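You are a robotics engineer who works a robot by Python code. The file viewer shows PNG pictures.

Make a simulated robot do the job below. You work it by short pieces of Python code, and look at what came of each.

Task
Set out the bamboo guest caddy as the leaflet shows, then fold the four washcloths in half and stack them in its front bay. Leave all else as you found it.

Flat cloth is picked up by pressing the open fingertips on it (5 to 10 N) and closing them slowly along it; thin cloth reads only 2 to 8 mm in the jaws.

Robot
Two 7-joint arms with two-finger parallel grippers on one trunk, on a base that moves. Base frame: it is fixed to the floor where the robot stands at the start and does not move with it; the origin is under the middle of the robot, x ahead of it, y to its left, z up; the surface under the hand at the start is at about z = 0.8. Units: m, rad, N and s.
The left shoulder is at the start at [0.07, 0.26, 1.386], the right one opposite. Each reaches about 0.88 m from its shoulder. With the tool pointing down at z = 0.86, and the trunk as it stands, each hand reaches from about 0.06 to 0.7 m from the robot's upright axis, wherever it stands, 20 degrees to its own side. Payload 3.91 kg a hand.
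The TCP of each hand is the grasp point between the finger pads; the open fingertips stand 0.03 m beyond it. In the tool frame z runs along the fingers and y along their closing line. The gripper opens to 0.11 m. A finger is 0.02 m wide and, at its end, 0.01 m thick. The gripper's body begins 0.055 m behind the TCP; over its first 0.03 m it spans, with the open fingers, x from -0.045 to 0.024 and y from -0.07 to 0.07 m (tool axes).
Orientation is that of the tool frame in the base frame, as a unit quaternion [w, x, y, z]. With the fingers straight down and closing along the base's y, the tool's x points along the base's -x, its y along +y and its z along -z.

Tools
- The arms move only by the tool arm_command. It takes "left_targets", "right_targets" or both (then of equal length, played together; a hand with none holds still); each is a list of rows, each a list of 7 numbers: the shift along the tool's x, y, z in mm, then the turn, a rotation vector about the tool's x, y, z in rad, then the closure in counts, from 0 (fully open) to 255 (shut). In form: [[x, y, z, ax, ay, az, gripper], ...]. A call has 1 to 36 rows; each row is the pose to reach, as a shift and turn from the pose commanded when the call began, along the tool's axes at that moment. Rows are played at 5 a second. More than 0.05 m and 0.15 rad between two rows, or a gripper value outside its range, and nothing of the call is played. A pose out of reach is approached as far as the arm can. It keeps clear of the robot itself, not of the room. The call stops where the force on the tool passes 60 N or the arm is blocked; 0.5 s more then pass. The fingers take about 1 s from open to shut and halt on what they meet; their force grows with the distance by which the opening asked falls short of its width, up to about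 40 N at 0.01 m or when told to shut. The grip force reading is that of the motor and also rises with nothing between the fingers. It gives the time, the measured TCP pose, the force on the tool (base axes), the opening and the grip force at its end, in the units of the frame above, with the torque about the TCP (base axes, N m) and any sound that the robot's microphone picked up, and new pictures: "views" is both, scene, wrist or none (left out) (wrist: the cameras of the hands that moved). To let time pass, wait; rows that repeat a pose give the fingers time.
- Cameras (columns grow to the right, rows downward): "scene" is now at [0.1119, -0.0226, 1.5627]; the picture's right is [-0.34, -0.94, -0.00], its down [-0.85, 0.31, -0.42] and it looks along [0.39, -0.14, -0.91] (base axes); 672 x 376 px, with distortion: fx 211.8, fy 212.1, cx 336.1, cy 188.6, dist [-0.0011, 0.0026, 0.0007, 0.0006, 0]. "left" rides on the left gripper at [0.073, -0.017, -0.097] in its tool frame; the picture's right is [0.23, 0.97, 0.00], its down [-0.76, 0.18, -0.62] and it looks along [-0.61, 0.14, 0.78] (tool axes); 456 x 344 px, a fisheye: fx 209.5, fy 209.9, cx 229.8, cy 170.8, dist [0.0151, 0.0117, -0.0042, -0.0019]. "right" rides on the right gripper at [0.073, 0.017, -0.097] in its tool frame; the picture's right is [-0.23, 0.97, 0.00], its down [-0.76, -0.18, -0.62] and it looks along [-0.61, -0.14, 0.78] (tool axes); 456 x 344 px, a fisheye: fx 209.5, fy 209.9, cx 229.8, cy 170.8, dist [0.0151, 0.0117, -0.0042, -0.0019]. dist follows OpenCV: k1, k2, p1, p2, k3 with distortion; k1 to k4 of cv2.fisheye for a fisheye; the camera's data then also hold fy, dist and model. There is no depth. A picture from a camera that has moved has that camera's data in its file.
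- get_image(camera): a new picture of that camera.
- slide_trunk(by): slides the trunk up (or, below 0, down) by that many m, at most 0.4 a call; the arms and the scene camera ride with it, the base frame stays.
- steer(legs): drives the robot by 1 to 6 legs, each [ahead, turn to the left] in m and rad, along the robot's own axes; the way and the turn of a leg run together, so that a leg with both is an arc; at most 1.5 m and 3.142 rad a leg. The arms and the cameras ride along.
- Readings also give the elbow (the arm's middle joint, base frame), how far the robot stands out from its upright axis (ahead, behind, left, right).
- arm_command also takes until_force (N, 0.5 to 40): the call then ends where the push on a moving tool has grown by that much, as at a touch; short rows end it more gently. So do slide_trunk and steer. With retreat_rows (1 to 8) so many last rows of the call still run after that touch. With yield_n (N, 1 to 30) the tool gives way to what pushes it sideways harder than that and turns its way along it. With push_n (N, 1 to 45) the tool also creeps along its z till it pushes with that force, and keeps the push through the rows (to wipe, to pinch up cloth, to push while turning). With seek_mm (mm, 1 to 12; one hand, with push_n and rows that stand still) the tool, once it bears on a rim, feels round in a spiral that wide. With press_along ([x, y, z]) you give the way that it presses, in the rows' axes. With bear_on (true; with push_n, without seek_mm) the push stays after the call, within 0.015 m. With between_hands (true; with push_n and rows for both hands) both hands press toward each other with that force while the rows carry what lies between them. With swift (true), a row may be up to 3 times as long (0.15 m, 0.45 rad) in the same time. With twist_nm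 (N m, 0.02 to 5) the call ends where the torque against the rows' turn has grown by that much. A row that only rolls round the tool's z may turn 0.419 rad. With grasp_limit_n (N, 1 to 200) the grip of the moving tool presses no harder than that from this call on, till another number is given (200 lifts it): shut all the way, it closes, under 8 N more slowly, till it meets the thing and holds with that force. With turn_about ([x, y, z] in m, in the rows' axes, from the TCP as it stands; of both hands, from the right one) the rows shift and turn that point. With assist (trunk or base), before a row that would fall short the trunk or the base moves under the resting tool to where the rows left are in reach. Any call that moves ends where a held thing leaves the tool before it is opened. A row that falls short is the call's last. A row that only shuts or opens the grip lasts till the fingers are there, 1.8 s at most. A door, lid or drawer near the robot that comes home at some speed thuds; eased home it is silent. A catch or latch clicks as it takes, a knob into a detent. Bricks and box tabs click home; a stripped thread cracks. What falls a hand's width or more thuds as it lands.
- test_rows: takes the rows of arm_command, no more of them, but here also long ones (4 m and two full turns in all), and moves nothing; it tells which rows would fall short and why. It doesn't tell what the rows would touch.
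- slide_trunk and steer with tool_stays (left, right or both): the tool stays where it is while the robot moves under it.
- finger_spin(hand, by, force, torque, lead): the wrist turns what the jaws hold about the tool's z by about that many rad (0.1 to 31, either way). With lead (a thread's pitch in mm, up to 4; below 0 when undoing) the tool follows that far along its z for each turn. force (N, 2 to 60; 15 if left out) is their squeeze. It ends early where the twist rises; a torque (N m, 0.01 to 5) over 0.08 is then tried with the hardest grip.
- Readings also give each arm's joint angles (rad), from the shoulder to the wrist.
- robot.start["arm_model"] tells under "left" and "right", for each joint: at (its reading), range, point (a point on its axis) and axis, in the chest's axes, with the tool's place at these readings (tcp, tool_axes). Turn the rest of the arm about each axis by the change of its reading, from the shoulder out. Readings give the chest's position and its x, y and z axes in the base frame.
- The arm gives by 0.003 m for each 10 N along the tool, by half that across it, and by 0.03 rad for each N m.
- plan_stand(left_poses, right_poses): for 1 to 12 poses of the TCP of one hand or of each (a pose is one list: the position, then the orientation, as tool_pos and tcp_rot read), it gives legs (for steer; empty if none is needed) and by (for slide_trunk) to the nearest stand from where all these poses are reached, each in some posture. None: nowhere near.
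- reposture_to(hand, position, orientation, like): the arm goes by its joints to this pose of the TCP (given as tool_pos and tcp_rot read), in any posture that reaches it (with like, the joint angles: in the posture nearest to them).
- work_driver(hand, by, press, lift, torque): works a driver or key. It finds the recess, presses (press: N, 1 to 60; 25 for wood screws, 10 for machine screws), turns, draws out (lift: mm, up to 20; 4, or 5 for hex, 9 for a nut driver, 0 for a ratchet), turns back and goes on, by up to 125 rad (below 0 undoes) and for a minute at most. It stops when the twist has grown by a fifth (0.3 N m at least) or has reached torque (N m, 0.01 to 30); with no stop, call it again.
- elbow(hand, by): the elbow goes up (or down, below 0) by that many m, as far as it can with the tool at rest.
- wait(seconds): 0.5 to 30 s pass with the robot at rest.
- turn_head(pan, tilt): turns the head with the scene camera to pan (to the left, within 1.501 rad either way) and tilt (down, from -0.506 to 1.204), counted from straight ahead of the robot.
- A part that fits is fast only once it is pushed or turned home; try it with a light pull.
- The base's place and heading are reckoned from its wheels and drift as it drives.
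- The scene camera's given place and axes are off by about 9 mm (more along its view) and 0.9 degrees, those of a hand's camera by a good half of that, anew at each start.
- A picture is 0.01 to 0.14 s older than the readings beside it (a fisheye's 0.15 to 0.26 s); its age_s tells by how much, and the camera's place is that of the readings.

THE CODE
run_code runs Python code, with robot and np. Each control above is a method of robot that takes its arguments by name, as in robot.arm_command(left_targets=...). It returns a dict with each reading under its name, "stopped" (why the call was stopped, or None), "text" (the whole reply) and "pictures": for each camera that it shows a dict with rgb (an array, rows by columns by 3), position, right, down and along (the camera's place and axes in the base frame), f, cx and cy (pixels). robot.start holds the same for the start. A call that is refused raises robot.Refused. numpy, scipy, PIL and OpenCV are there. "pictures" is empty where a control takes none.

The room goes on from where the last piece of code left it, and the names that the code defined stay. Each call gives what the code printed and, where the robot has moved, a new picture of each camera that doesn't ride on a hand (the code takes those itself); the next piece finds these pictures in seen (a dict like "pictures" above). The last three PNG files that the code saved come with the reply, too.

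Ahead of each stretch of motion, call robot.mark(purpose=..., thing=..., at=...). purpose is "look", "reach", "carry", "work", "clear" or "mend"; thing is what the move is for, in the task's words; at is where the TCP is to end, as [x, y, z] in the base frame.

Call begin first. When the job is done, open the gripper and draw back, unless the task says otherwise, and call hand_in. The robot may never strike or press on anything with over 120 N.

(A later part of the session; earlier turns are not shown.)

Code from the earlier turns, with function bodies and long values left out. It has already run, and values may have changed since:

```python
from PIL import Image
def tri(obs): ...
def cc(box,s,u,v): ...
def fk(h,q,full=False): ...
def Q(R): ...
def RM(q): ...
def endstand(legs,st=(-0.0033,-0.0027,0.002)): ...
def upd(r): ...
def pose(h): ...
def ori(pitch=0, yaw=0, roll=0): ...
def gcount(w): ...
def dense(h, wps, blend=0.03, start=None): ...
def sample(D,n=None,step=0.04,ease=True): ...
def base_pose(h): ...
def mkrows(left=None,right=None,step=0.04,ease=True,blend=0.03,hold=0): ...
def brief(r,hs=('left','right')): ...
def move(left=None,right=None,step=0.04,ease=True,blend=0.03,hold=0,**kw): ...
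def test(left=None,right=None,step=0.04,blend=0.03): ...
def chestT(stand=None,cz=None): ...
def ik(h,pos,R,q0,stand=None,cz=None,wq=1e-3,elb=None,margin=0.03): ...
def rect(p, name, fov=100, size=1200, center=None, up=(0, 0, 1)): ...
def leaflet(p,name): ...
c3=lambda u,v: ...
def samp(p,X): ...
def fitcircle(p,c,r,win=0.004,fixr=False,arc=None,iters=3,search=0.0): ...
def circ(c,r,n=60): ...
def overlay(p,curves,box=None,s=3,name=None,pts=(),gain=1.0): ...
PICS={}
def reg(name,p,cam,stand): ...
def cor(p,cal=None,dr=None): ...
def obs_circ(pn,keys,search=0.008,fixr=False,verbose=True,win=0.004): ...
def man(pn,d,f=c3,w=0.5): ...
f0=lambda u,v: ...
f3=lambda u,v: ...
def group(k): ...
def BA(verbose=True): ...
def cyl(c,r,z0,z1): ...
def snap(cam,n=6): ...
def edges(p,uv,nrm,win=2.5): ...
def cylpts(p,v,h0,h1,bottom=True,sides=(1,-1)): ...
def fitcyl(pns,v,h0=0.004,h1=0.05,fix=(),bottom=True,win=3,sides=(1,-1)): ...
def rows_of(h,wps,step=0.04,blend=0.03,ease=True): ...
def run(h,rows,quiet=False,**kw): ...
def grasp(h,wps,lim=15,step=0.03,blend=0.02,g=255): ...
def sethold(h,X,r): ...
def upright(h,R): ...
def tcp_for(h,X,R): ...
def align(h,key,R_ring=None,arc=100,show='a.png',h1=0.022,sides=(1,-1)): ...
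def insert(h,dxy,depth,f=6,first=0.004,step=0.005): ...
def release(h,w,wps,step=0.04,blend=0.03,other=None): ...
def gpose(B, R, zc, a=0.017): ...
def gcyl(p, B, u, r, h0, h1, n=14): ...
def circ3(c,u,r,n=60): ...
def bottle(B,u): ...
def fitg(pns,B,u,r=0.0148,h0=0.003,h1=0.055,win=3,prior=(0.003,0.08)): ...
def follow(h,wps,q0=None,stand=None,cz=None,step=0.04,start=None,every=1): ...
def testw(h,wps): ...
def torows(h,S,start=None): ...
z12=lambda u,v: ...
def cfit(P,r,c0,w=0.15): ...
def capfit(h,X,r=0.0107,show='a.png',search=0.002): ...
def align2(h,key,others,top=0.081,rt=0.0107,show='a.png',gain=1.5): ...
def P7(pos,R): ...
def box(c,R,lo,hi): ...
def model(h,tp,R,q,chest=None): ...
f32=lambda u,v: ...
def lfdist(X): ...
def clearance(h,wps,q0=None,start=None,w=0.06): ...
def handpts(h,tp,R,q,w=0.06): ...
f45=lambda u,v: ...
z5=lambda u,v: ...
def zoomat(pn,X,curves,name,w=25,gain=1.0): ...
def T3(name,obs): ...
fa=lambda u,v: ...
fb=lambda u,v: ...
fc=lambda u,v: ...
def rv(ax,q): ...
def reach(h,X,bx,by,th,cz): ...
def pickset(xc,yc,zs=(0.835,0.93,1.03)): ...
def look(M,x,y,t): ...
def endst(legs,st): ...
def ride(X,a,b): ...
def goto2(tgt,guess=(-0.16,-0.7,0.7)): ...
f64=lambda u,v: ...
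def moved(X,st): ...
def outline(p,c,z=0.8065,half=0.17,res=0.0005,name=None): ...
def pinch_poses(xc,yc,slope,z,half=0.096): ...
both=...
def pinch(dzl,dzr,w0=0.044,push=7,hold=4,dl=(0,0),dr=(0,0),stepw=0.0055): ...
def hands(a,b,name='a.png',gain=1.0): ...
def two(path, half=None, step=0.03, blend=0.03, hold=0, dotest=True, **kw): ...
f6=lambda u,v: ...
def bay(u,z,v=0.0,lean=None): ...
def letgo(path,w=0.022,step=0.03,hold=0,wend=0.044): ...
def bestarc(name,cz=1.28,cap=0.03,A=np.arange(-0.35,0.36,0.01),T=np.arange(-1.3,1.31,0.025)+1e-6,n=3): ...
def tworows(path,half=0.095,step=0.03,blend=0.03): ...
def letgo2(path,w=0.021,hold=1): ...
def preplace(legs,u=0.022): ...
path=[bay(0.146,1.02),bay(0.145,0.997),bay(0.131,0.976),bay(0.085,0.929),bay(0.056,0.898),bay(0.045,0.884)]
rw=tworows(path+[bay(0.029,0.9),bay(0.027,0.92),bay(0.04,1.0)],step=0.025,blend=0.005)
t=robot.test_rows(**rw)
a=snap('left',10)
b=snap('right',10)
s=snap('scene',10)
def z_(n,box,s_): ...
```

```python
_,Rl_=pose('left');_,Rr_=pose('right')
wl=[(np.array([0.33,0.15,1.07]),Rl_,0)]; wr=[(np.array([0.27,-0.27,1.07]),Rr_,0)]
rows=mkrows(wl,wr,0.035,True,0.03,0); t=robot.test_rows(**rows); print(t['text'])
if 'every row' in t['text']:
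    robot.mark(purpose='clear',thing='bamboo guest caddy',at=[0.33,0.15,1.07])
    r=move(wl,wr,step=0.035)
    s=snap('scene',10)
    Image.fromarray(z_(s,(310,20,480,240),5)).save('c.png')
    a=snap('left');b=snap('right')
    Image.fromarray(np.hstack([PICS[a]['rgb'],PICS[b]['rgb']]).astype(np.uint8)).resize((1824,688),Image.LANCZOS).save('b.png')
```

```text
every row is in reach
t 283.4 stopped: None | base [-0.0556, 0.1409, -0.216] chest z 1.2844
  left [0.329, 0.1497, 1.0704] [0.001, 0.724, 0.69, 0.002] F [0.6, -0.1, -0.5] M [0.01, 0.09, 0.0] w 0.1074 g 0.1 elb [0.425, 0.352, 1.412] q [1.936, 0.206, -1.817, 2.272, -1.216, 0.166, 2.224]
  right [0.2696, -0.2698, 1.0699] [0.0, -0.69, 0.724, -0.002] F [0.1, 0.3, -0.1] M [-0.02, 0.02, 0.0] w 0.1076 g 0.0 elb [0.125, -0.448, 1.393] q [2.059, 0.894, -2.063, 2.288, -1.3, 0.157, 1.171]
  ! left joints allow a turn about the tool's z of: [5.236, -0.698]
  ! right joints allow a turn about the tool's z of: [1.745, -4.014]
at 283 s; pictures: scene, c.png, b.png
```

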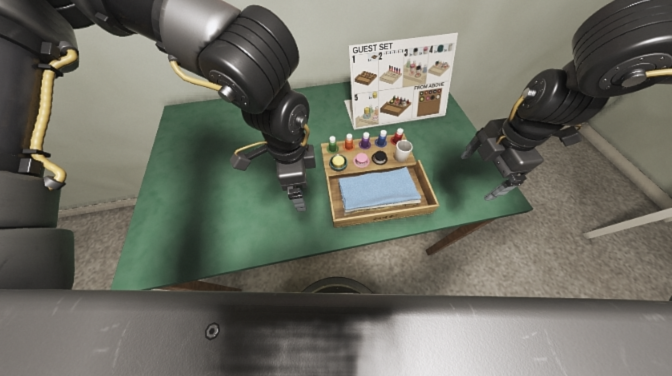

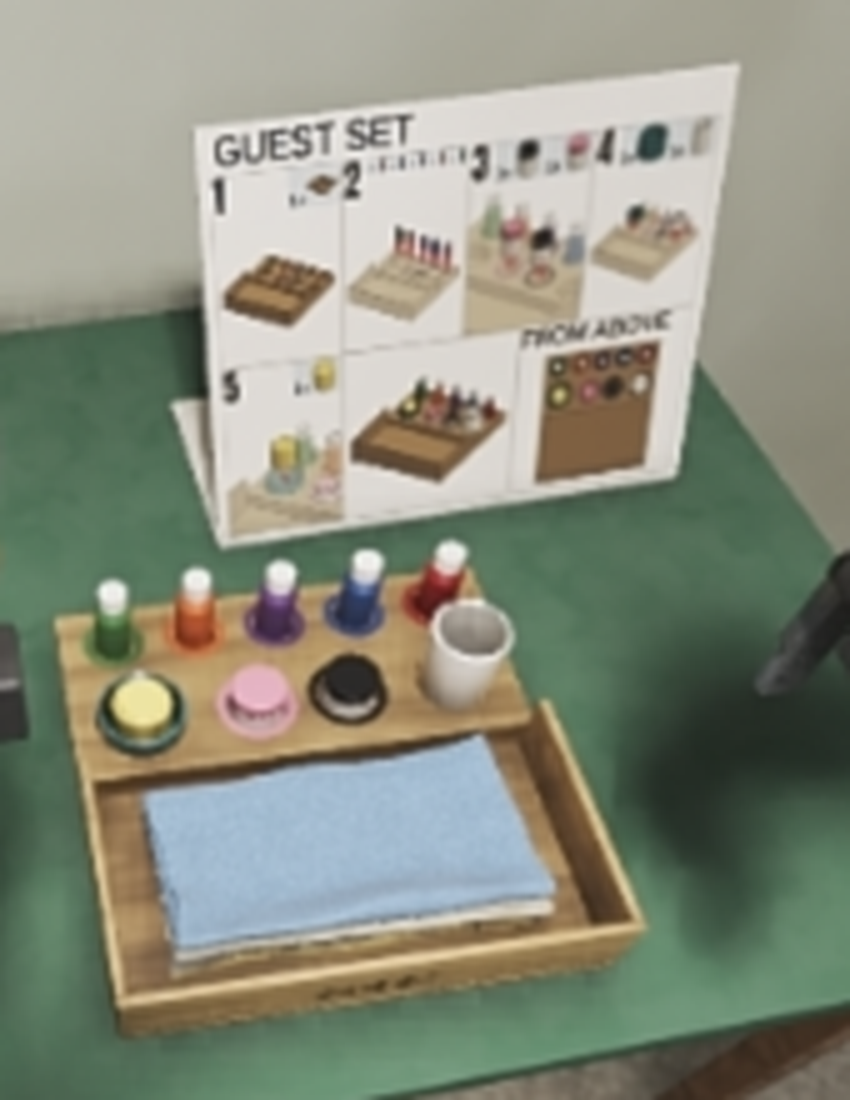

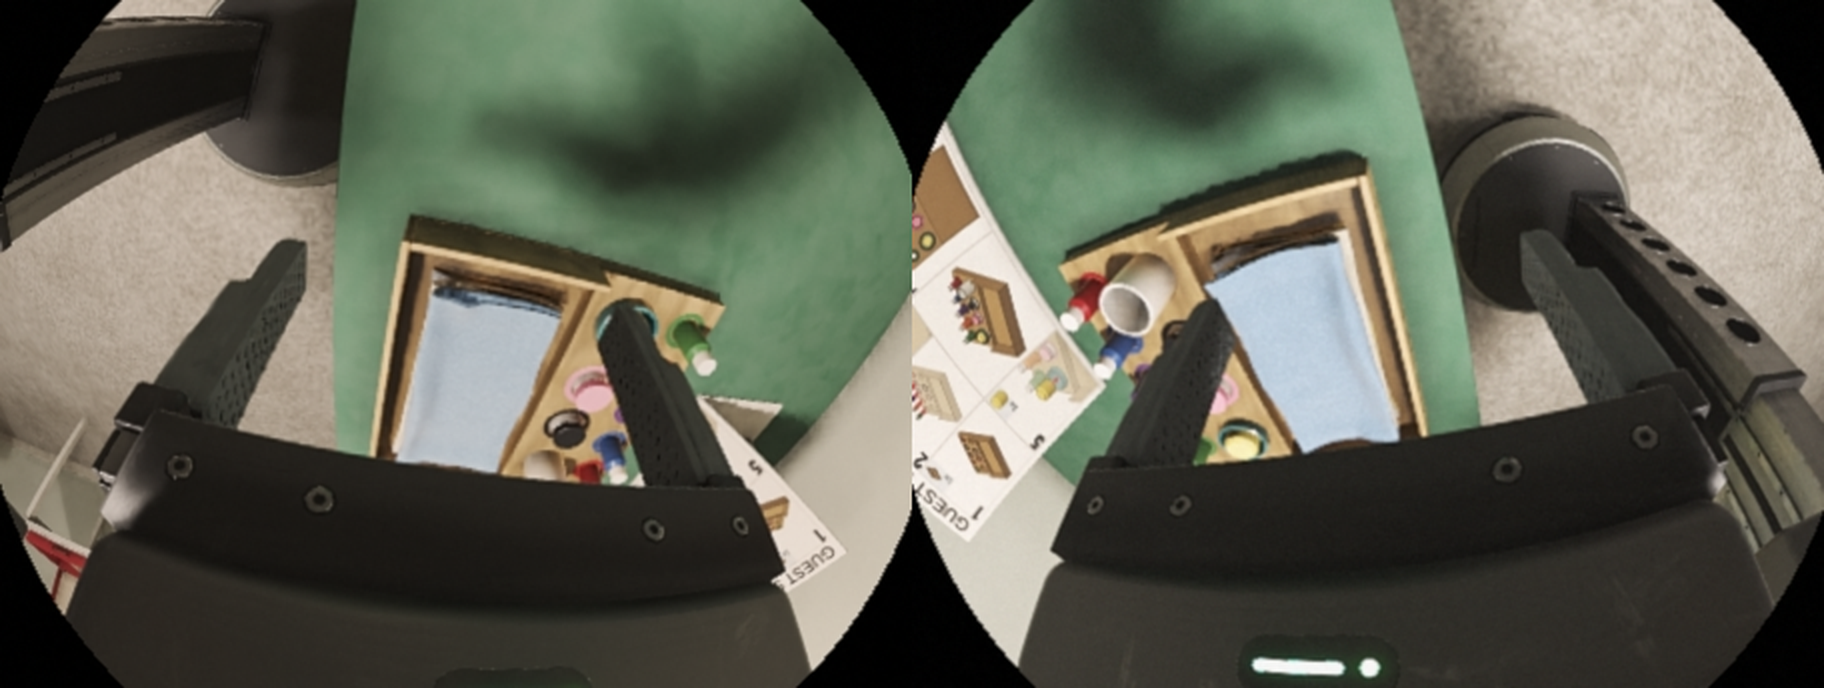

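Request:
hand_in()

```text
Handed in.
```

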